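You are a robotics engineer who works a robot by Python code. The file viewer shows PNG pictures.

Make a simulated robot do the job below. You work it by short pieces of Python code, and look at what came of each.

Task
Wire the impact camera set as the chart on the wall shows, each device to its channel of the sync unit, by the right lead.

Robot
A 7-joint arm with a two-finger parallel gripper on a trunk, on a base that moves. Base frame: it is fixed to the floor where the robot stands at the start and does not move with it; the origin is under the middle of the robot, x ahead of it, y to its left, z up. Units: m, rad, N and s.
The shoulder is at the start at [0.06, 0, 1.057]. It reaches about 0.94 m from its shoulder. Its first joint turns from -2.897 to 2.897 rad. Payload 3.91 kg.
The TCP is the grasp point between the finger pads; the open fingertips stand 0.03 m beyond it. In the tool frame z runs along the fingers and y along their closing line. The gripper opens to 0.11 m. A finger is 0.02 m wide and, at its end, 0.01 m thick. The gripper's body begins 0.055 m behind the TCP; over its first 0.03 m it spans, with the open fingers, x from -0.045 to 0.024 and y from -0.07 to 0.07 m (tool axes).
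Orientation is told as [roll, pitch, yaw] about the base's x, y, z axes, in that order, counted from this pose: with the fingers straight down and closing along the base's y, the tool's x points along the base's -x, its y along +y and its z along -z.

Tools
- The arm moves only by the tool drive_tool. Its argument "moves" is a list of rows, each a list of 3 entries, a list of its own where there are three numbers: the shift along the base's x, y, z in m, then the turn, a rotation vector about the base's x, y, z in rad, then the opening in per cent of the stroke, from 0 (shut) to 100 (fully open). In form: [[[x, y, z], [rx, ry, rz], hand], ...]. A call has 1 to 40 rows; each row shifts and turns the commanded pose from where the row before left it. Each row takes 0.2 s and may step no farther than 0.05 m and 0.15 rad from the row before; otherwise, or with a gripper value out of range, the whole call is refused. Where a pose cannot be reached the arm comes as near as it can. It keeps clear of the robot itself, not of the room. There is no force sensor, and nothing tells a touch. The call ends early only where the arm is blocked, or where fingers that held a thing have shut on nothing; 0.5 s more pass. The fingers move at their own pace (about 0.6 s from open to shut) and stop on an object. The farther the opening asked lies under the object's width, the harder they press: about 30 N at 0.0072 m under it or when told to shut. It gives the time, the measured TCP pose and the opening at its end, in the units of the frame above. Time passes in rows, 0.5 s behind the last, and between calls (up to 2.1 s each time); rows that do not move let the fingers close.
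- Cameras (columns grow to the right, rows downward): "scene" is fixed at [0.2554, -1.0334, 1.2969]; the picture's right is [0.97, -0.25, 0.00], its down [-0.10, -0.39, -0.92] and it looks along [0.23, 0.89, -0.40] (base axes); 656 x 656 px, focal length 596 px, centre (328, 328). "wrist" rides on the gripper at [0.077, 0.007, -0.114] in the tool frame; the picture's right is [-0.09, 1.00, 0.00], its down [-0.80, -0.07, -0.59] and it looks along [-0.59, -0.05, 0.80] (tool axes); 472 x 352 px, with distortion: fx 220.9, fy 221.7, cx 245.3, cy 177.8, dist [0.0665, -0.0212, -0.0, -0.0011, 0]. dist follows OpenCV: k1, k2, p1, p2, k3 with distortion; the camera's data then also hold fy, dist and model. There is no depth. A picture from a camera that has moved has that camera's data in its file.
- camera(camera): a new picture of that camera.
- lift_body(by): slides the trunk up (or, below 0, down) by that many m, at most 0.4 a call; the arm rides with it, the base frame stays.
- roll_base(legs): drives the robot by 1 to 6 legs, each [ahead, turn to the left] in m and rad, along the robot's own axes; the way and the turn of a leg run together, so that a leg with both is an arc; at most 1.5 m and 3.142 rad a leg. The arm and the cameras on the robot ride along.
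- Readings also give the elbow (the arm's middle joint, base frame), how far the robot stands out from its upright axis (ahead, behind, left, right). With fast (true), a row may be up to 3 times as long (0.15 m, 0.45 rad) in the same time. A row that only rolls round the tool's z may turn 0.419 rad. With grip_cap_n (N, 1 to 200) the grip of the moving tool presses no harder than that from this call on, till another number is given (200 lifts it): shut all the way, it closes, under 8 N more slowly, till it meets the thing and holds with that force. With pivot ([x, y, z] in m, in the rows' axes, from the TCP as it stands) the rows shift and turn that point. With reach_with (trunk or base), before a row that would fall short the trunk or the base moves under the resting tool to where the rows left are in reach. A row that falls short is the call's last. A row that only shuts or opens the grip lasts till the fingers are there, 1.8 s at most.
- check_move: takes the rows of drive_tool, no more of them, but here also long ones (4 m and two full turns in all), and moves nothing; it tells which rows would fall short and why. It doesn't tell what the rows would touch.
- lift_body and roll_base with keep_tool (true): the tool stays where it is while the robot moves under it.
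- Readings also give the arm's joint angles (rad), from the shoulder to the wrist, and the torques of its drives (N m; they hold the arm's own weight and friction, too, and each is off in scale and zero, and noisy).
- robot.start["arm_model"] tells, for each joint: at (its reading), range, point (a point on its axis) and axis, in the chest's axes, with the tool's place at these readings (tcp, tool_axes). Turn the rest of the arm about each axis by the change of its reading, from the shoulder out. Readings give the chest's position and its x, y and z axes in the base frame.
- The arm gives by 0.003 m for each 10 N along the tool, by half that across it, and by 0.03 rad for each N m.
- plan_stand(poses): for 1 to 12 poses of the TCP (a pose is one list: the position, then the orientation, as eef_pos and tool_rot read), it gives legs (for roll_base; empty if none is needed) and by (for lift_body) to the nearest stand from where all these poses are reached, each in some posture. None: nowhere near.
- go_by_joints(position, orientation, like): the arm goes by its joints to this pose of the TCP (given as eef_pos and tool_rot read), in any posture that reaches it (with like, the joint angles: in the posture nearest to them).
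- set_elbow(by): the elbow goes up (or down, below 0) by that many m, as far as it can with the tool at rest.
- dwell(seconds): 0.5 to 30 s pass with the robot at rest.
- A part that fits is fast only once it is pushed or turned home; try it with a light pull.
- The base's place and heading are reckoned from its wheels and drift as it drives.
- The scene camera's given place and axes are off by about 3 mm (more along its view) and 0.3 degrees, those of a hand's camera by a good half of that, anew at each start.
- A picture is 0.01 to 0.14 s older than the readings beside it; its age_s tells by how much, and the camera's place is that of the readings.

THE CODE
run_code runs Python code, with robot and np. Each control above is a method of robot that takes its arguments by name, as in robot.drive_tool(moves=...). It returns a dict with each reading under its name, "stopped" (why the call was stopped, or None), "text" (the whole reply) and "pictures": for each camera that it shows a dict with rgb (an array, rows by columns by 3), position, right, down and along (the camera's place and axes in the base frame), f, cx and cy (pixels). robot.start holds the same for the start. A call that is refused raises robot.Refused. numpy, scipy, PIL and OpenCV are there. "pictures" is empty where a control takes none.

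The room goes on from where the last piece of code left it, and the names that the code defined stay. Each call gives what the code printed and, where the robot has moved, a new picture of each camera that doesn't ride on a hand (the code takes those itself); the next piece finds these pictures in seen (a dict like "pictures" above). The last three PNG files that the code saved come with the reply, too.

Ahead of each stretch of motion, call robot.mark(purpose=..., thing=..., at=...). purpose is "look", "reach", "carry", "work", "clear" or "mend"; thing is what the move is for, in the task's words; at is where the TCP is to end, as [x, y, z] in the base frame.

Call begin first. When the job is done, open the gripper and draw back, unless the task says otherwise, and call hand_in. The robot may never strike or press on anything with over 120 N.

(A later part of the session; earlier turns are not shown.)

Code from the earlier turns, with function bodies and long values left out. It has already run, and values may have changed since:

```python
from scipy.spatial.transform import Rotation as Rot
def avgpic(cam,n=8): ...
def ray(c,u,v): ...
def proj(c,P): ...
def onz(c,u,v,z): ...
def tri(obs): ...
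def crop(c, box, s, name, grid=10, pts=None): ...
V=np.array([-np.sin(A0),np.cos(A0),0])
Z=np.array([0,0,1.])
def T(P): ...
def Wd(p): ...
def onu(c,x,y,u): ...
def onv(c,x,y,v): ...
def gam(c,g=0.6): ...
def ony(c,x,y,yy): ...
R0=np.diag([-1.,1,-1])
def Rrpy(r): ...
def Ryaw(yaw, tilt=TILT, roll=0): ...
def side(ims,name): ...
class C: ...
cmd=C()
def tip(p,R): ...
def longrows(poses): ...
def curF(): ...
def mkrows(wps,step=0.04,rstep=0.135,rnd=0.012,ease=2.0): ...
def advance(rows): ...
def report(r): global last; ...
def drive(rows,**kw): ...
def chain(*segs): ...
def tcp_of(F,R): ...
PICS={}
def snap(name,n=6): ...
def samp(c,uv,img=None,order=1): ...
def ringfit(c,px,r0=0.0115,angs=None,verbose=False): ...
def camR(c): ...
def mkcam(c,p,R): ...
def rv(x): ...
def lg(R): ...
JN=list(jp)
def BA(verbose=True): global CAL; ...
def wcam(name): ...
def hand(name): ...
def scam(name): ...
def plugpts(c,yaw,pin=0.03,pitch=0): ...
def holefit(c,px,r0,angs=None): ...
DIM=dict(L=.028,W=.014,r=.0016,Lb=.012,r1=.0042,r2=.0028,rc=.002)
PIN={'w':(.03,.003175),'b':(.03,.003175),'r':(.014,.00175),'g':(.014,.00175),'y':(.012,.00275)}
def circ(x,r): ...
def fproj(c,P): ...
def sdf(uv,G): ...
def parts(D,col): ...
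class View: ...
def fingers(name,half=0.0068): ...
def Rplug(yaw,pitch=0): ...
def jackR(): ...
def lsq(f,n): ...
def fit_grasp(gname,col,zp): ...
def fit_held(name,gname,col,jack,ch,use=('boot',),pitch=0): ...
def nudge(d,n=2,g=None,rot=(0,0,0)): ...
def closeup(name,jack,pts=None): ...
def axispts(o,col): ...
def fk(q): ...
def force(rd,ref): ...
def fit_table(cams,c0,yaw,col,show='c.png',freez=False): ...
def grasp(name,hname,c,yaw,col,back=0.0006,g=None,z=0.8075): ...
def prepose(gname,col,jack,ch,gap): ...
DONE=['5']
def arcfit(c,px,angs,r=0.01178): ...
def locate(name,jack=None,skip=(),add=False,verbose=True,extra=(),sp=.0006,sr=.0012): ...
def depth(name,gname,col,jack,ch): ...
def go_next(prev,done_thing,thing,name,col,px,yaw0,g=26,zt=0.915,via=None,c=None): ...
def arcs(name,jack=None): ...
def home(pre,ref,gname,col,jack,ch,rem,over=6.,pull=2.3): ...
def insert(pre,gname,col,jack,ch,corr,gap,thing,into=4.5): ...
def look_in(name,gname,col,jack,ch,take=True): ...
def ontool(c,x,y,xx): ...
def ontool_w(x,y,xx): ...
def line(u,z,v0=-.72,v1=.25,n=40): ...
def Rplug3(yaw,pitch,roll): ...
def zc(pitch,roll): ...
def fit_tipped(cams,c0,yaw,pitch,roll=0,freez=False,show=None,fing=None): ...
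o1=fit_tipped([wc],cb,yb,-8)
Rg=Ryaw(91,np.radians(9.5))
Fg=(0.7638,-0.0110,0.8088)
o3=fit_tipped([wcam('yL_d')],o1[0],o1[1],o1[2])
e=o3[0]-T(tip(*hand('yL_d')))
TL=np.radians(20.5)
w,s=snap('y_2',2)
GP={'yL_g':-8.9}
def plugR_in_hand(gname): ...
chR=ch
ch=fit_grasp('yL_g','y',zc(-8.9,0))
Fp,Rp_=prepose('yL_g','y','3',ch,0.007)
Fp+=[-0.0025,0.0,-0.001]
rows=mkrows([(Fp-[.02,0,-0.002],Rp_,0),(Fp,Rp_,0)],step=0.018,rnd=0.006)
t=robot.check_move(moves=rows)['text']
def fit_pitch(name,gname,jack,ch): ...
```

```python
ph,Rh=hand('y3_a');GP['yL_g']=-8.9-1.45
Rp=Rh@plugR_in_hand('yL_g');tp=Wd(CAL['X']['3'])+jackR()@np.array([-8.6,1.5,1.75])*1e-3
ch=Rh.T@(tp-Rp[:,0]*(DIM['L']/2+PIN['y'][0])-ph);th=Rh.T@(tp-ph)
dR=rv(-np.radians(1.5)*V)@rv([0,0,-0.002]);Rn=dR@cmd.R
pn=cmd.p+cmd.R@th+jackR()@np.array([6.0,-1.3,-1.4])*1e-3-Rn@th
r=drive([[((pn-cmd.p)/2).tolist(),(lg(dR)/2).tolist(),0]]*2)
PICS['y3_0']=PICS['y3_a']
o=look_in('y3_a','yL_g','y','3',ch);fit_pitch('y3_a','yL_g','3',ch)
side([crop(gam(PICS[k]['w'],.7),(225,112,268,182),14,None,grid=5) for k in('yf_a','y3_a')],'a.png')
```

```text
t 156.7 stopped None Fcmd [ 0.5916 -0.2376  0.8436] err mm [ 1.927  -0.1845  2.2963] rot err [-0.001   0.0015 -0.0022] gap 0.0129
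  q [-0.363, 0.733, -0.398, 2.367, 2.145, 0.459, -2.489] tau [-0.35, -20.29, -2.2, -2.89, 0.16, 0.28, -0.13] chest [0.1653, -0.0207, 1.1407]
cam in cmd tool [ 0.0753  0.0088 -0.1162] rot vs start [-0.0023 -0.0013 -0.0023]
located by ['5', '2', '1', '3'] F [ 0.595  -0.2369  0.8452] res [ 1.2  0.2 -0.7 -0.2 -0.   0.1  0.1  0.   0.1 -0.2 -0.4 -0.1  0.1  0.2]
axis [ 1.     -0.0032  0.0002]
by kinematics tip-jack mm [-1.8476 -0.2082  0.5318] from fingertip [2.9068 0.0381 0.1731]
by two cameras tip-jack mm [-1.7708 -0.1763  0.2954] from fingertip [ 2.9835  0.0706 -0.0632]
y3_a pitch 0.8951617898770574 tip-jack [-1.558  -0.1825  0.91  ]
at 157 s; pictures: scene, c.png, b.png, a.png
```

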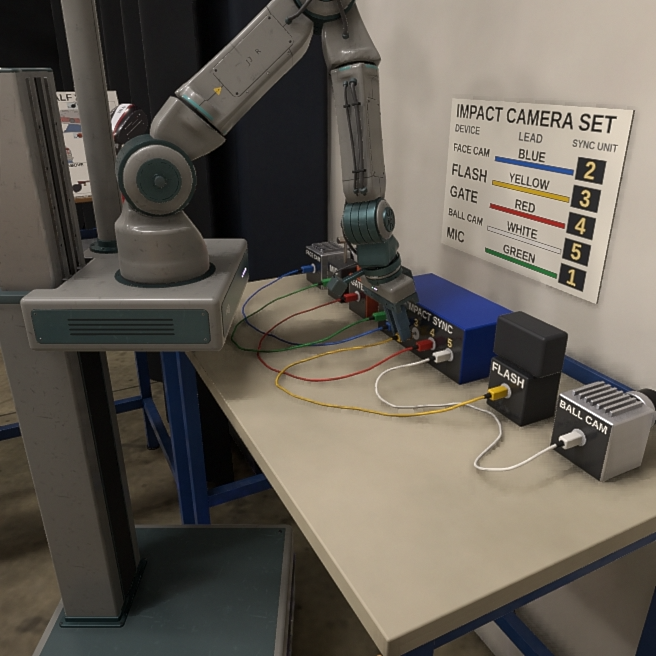

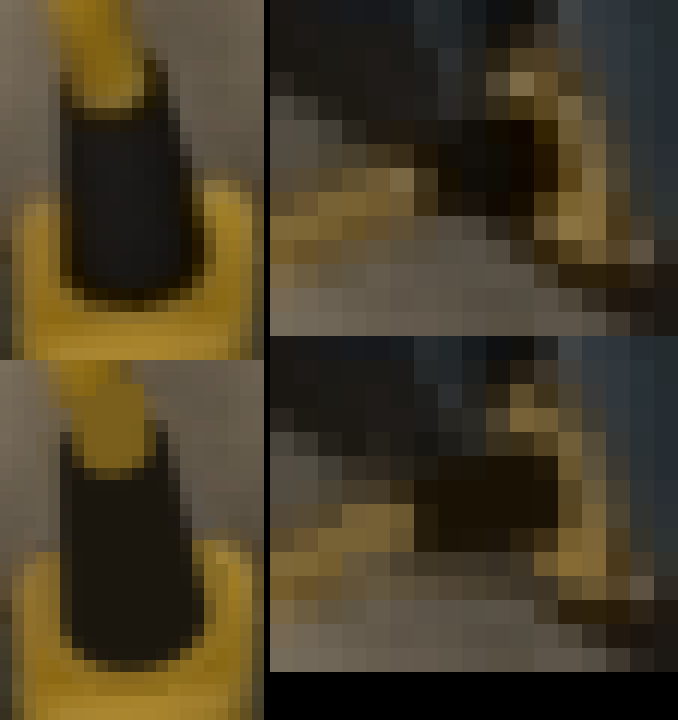

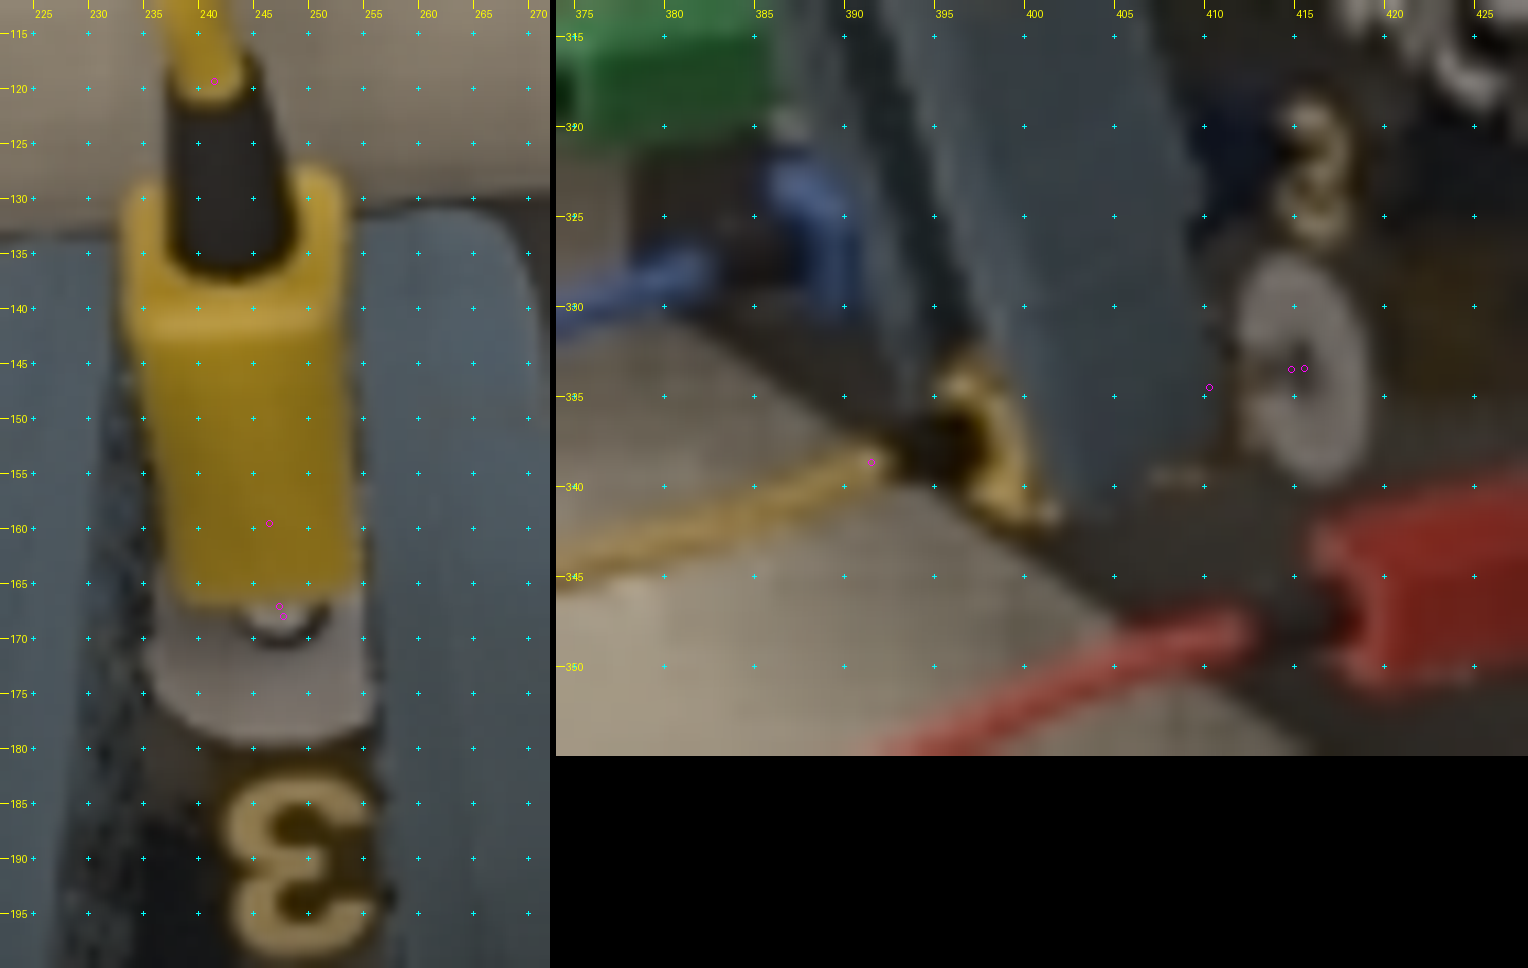

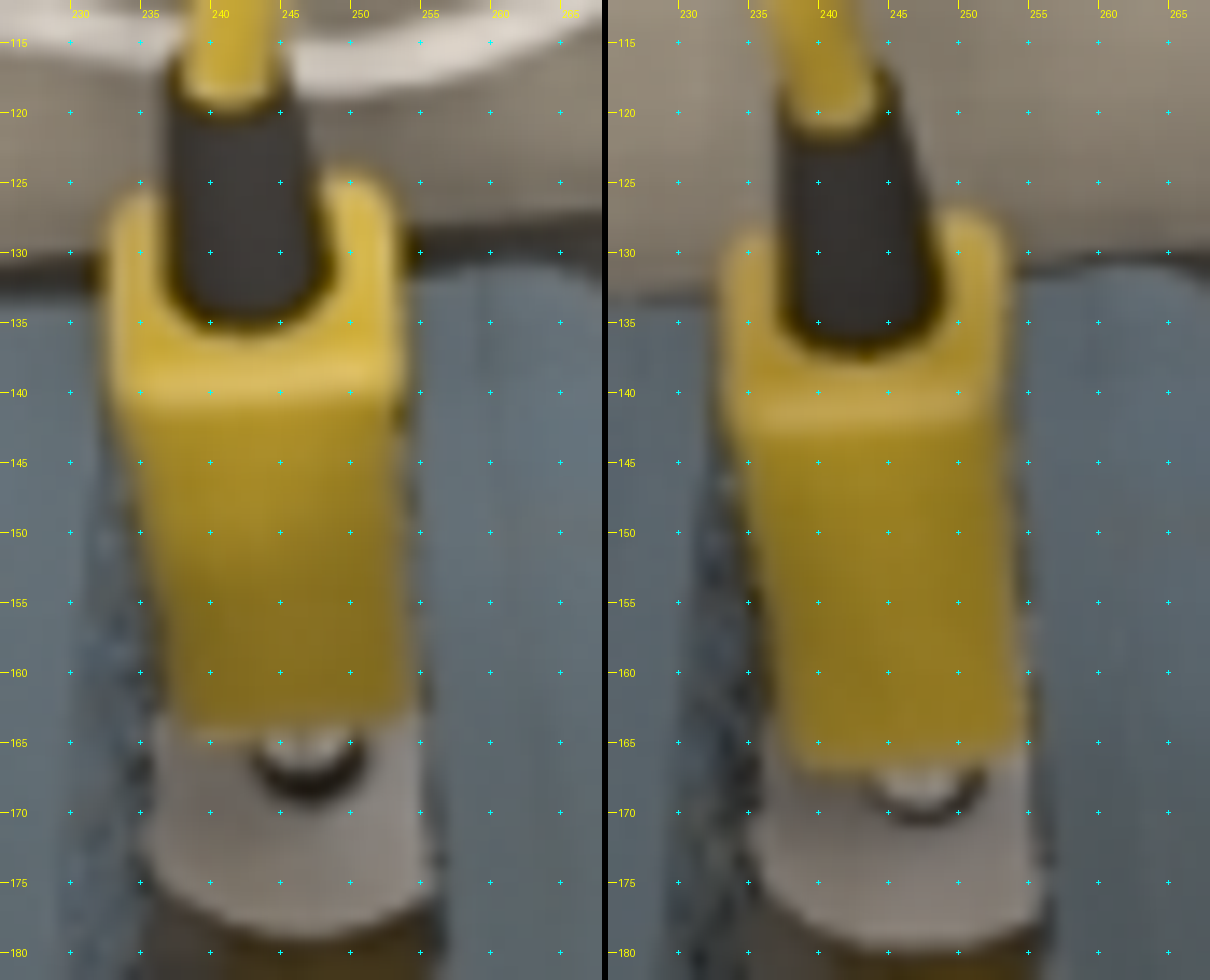

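```python
robot.mark(purpose='work',thing='yellow lead, push plug into channel 3',at=tcp_of(curF()+[.0105,0,0],cmd.R))
r=drive(nudge((0.8,0.3,-0.3),1)+nudge((5.4,0,0),3))
o=look_in('y3_b','yL_g','y','3',ch);f=force(r,PICS['y3_a']['read']);print('force',f)
d=(o[0][0]+o[1][0])*500
if d>0.9 and f[0]<8: home('y3','y3_a','yL_g','y','3',ch,8.5-d,over=6.7-(4.4-d),pull=2.0)
```

```text
t 157.7 stopped None Fcmd [ 0.5978 -0.2373  0.8433] err mm [-2.019  -1.2512  1.3459] rot err [-0.002   0.0065 -0.0035] gap 0.0129
  q [-0.363, 0.735, -0.389, 2.354, 2.133, 0.442, -2.468] tau [-1.34, -22.16, -0.22, -5.78, 0.14, 0.87, -0.05] chest [0.1649, -0.0209, 1.1408]
cam in cmd tool [ 0.0775  0.0084 -0.1171] rot vs start [-0.0025  0.0058 -0.0039]
located by ['5', '2', '1', '3'] F [ 0.5983 -0.2365  0.8447] res [ 1.5  0.9  0.3  0.  -0.1 -0.1  0.1  0.   0.3  0.1 -0.2  0.  -0.   0.1]
axis [ 1.     -0.0052 -0.0058]
by kinematics tip-jack mm [ 1.3933  0.1648 -0.1051] from fingertip [2.9068 0.0381 0.1731]
by two cameras tip-jack mm [ 1.6501  0.193  -0.5095] from fingertip [ 3.1658  0.0684 -0.2298]
force [4.0613 2.0126 0.2508]
t 158.7 stopped None Fcmd [ 0.6086 -0.2373  0.8433] err mm [-5.7989 -0.0378  1.8667] rot err [-0.0038  0.0145 -0.0041] gap 0.0129
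  q [-0.354, 0.735, -0.368, 2.328, 2.098, 0.41, -2.426] tau [-2.76, -23.24, 0.94, -12.18, 0.59, 2.0, -0.05] chest [0.1641, -0.0212, 1.1411]
cam in cmd tool [ 0.0801  0.0061 -0.1201] rot vs start [-0.0025  0.0129 -0.0045]
located by ['5', '2', '1'] F [ 0.6051 -0.2366  0.8449] res [ 1.4  1.2 -0.6 -0.2 -0.   0.2  0.2  0.1  0.4 -0.1 -0.5 -0.1]
  force [16.4222  2.8541 -6.4038]
  body front - jack mm [-1.2899  0.1235  0.0096]
  lag 6.942920742849079
t 159.5 stopped None Fcmd [ 0.5997 -0.2373  0.8433] err mm [ 3.0993 -0.1193  1.5968] rot err [-0.0057  0.0015 -0.0039] gap 0.0129
  q [-0.367, 0.737, -0.387, 2.342, 2.129, 0.44, -2.456] tau [-1.46, -20.27, -0.8, -0.84, -0.25, 0.35, -0.06] chest [0.167, -0.0219, 1.1422]
cam in cmd tool [ 0.0734  0.0073 -0.1151] rot vs start [-0.0039  0.0002 -0.0023]
located by ['5', '2', '1'] F [ 0.6051 -0.2365  0.8446] res [ 1.4  0.9 -0.2  0.2  0.  -0.2  0.2 -0.1  0.  -0.1 -0.1  0.2]
  force [-4.2058  2.8879  2.4547]
  body front - jack mm [-1.2487  0.2224 -0.048 ]
at 160 s; pictures: scene, c.png, b.png, a.png
```

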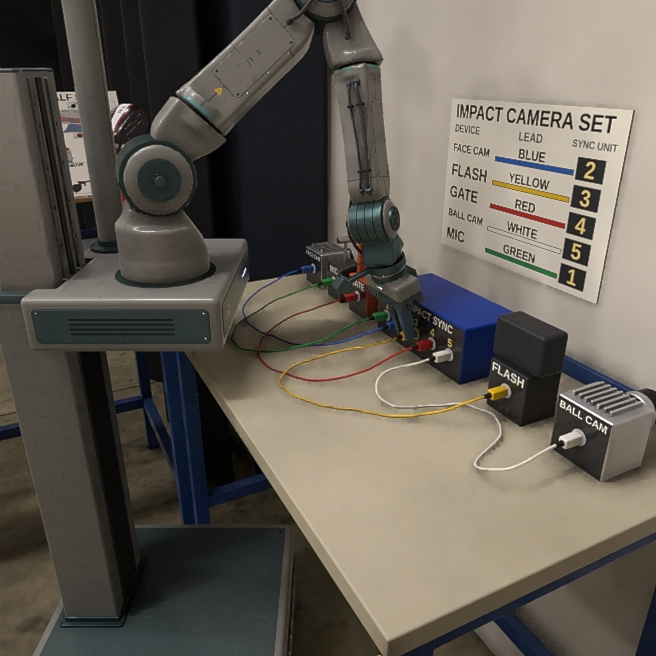

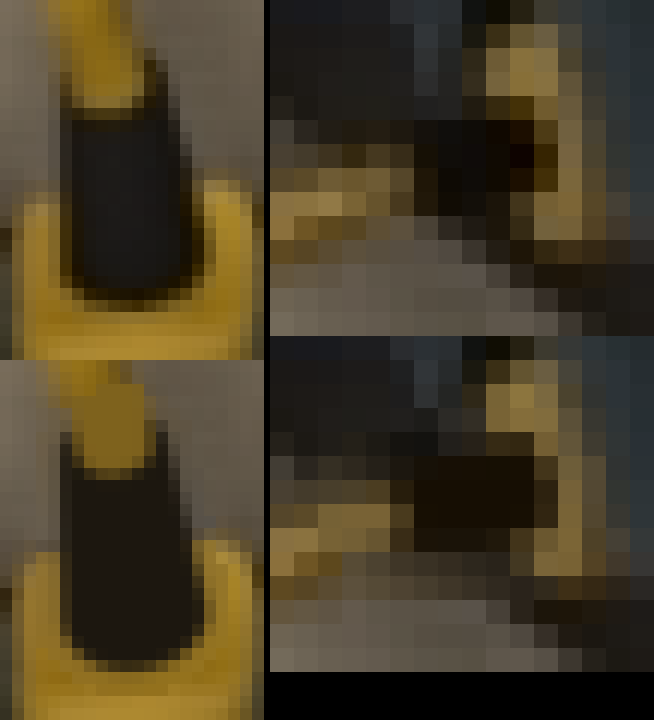

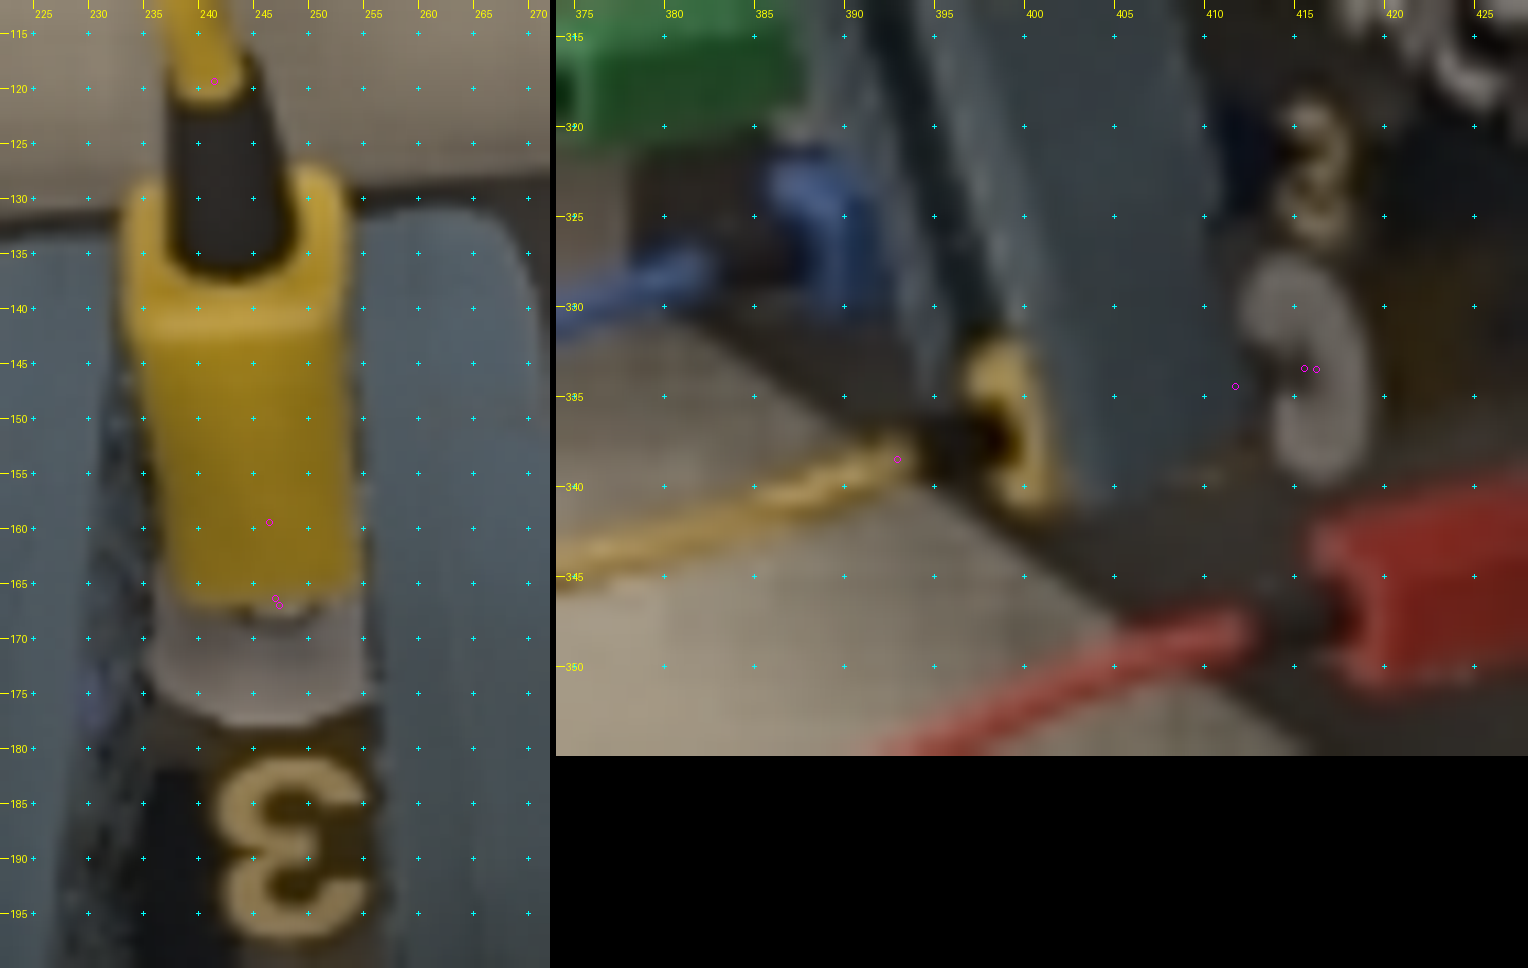

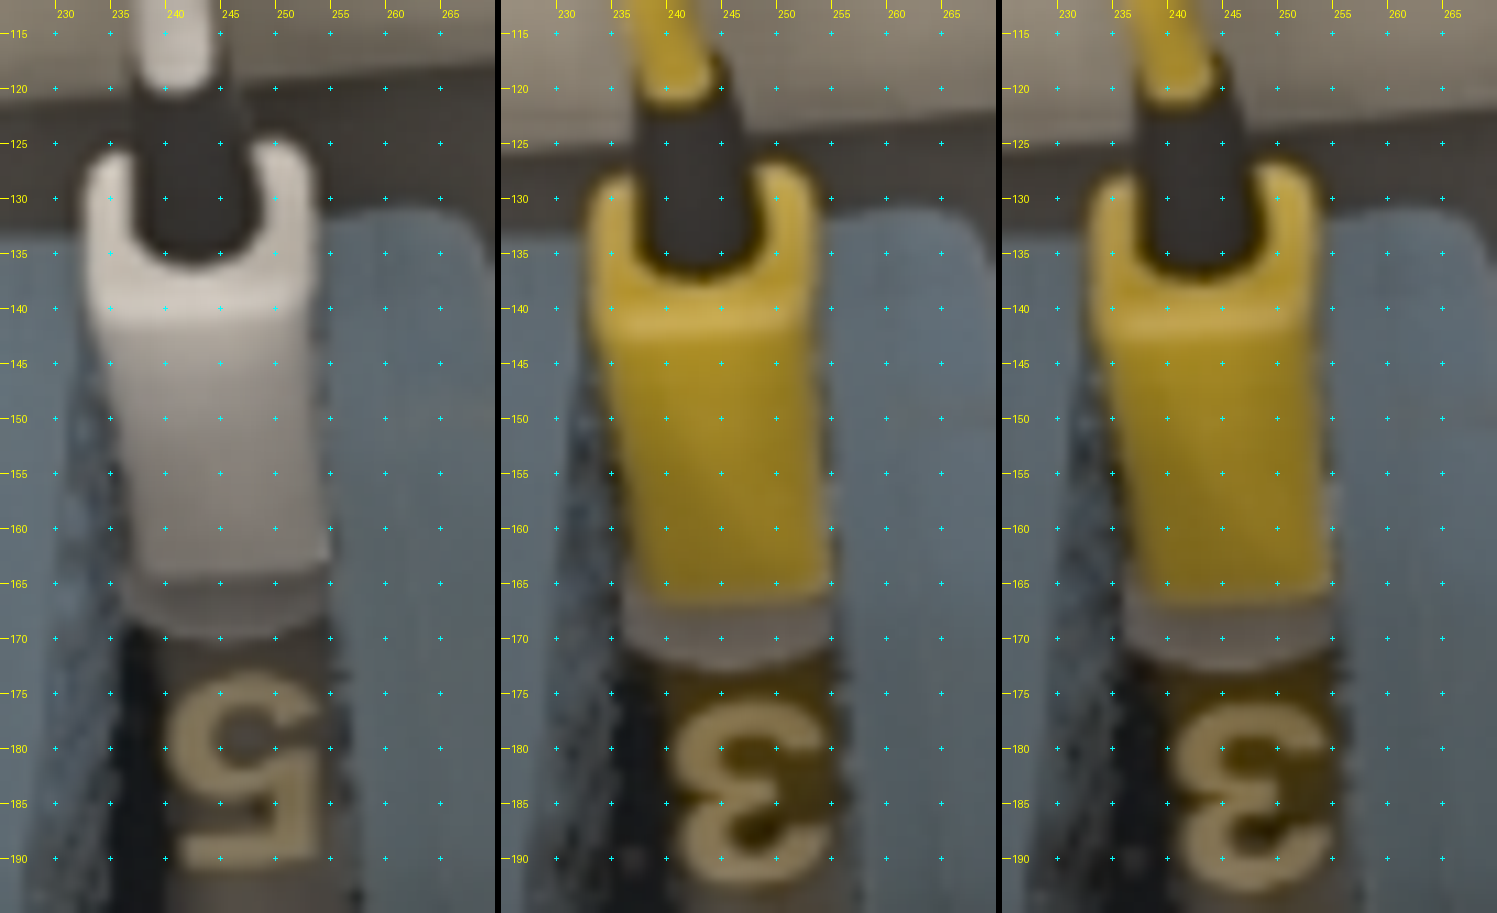

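```python
DONE.append('3');F=curF()
print(F)
robot.mark(purpose='clear',thing='yellow lead in channel 3',at=[float(x) for x in tcp_of((0.585,-0.237,1.0),cmd.R)])
drive([[[0,0,0],[0,0,0],26]])
rows=mkrows([(F+[-0.016,0,0.045],cmd.R,26),((0.585,-0.237,1.0),cmd.R,100)],rnd=0.015)
print(robot.check_move(moves=rows)['text'])
for r in rows: print(np.round(r[0],4),np.round(r[1],3),r[2])
```

```text
[ 0.5997 -0.2373  0.8433]
t 160.2 stopped None Fcmd [ 0.5997 -0.2373  0.8433] err mm [1.2693 0.6095 1.7172] rot err [-0.0058 -0.0005 -0.0039] gap 0.0287
  q [-0.374, 0.738, -0.394, 2.347, 2.14, 0.445, -2.464] tau [0.65, -21.08, -1.64, -3.09, 0.04, 0.17, 0.02] chest [0.1658, -0.0215, 1.1409]
every row is in reach
[-0.0032 -0.0007  0.0094] [ 0. -0.  0.] 26.0
[-0.0088 -0.002   0.0283] [0. 0. 0.] 26.0
[-0.0032 -0.0006  0.0393] [0. 0. 0.] 47.18356425298539
[0.0004 0.0002 0.0399] [0. 0. 0.] 73.59178212649269
[0.0003 0.0002 0.0299] [0. 0. 0.] 93.39794553162318
[0.0001 0.0001 0.01  ] [0. 0. 0.] 100.0
at 160 s; pictures: scene
```

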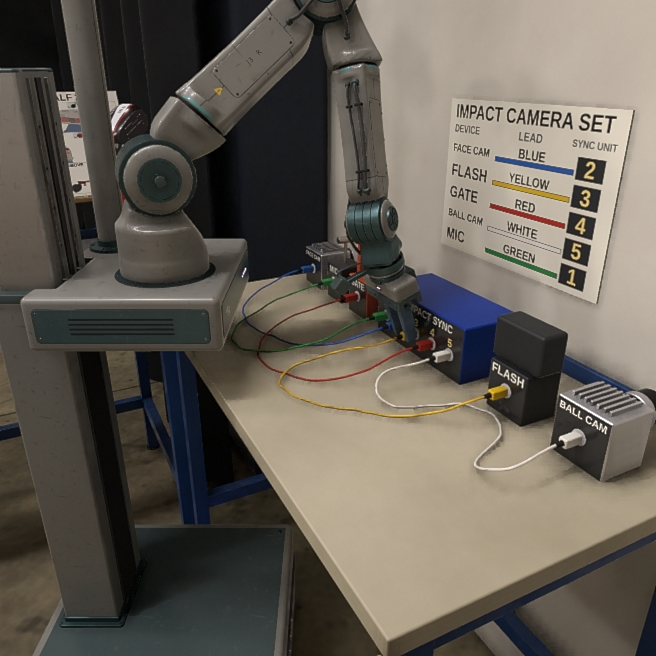

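```python
drive(rows)
w,s=snap('end');crop(s,(290,230,620,480),4,'a.png',grid=0);crop(w,(0,0,472,352),3,'b.png',grid=0)
```

```text
t 161.9 stopped None Fcmd [ 0.585 -0.237  1.   ] err mm [ 0.0582 -0.1615  2.2087] rot err [ 0.0027 -0.0016  0.0002] gap 0.1098
  q [-0.464, 0.25, -0.518, 2.382, 0.918, 0.363, -1.326] tau [0.62, -13.08, -0.39, -7.38, 0.16, -0.13, -0.06] chest [0.1658, -0.0215, 1.1404]
cam in cmd tool [ 0.0764  0.0076 -0.1159] rot vs start [ 0.0036 -0.0027 -0.0013]
at 162 s; pictures: scene, a.png, b.png
```

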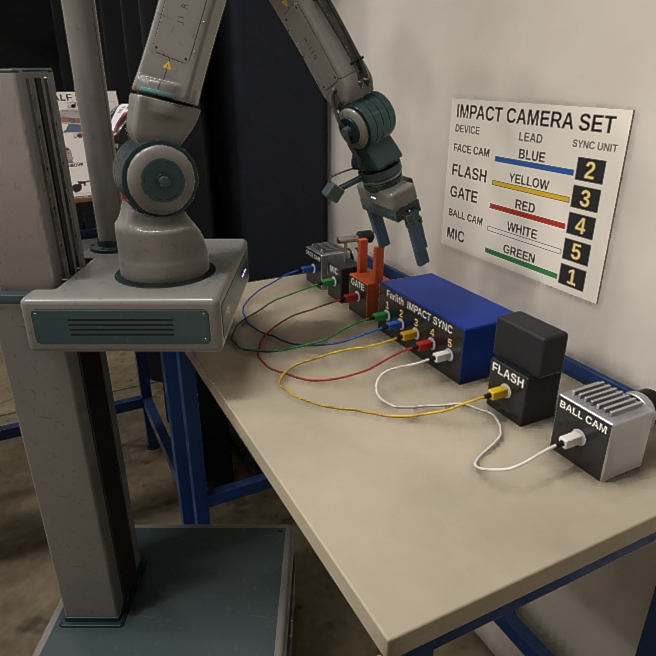

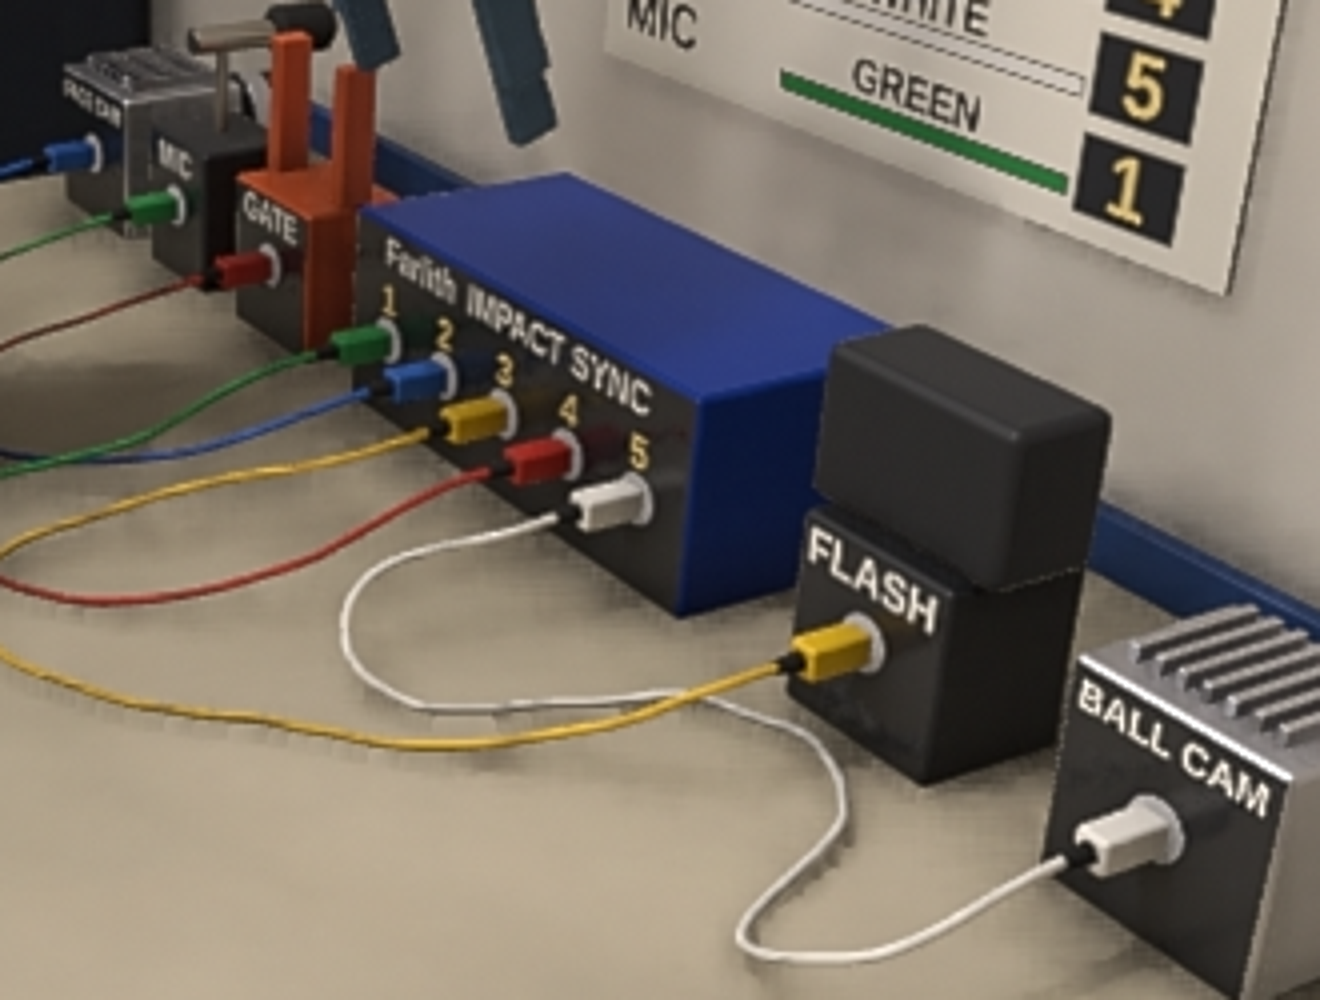

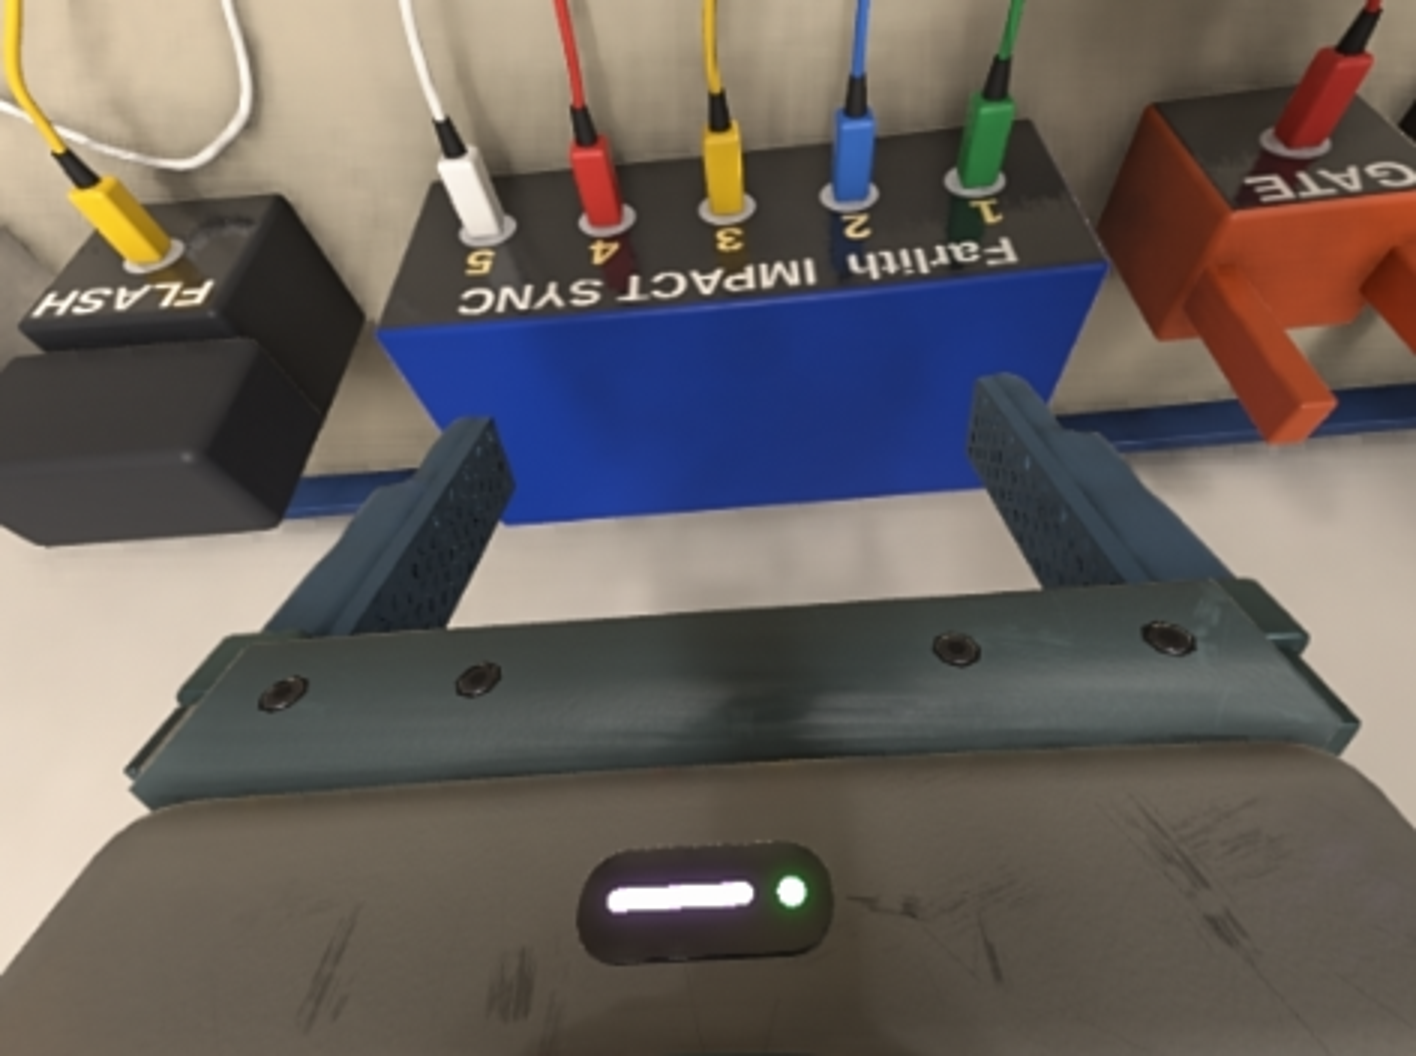

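Request:
hand_in()

```text
Handed in.
```

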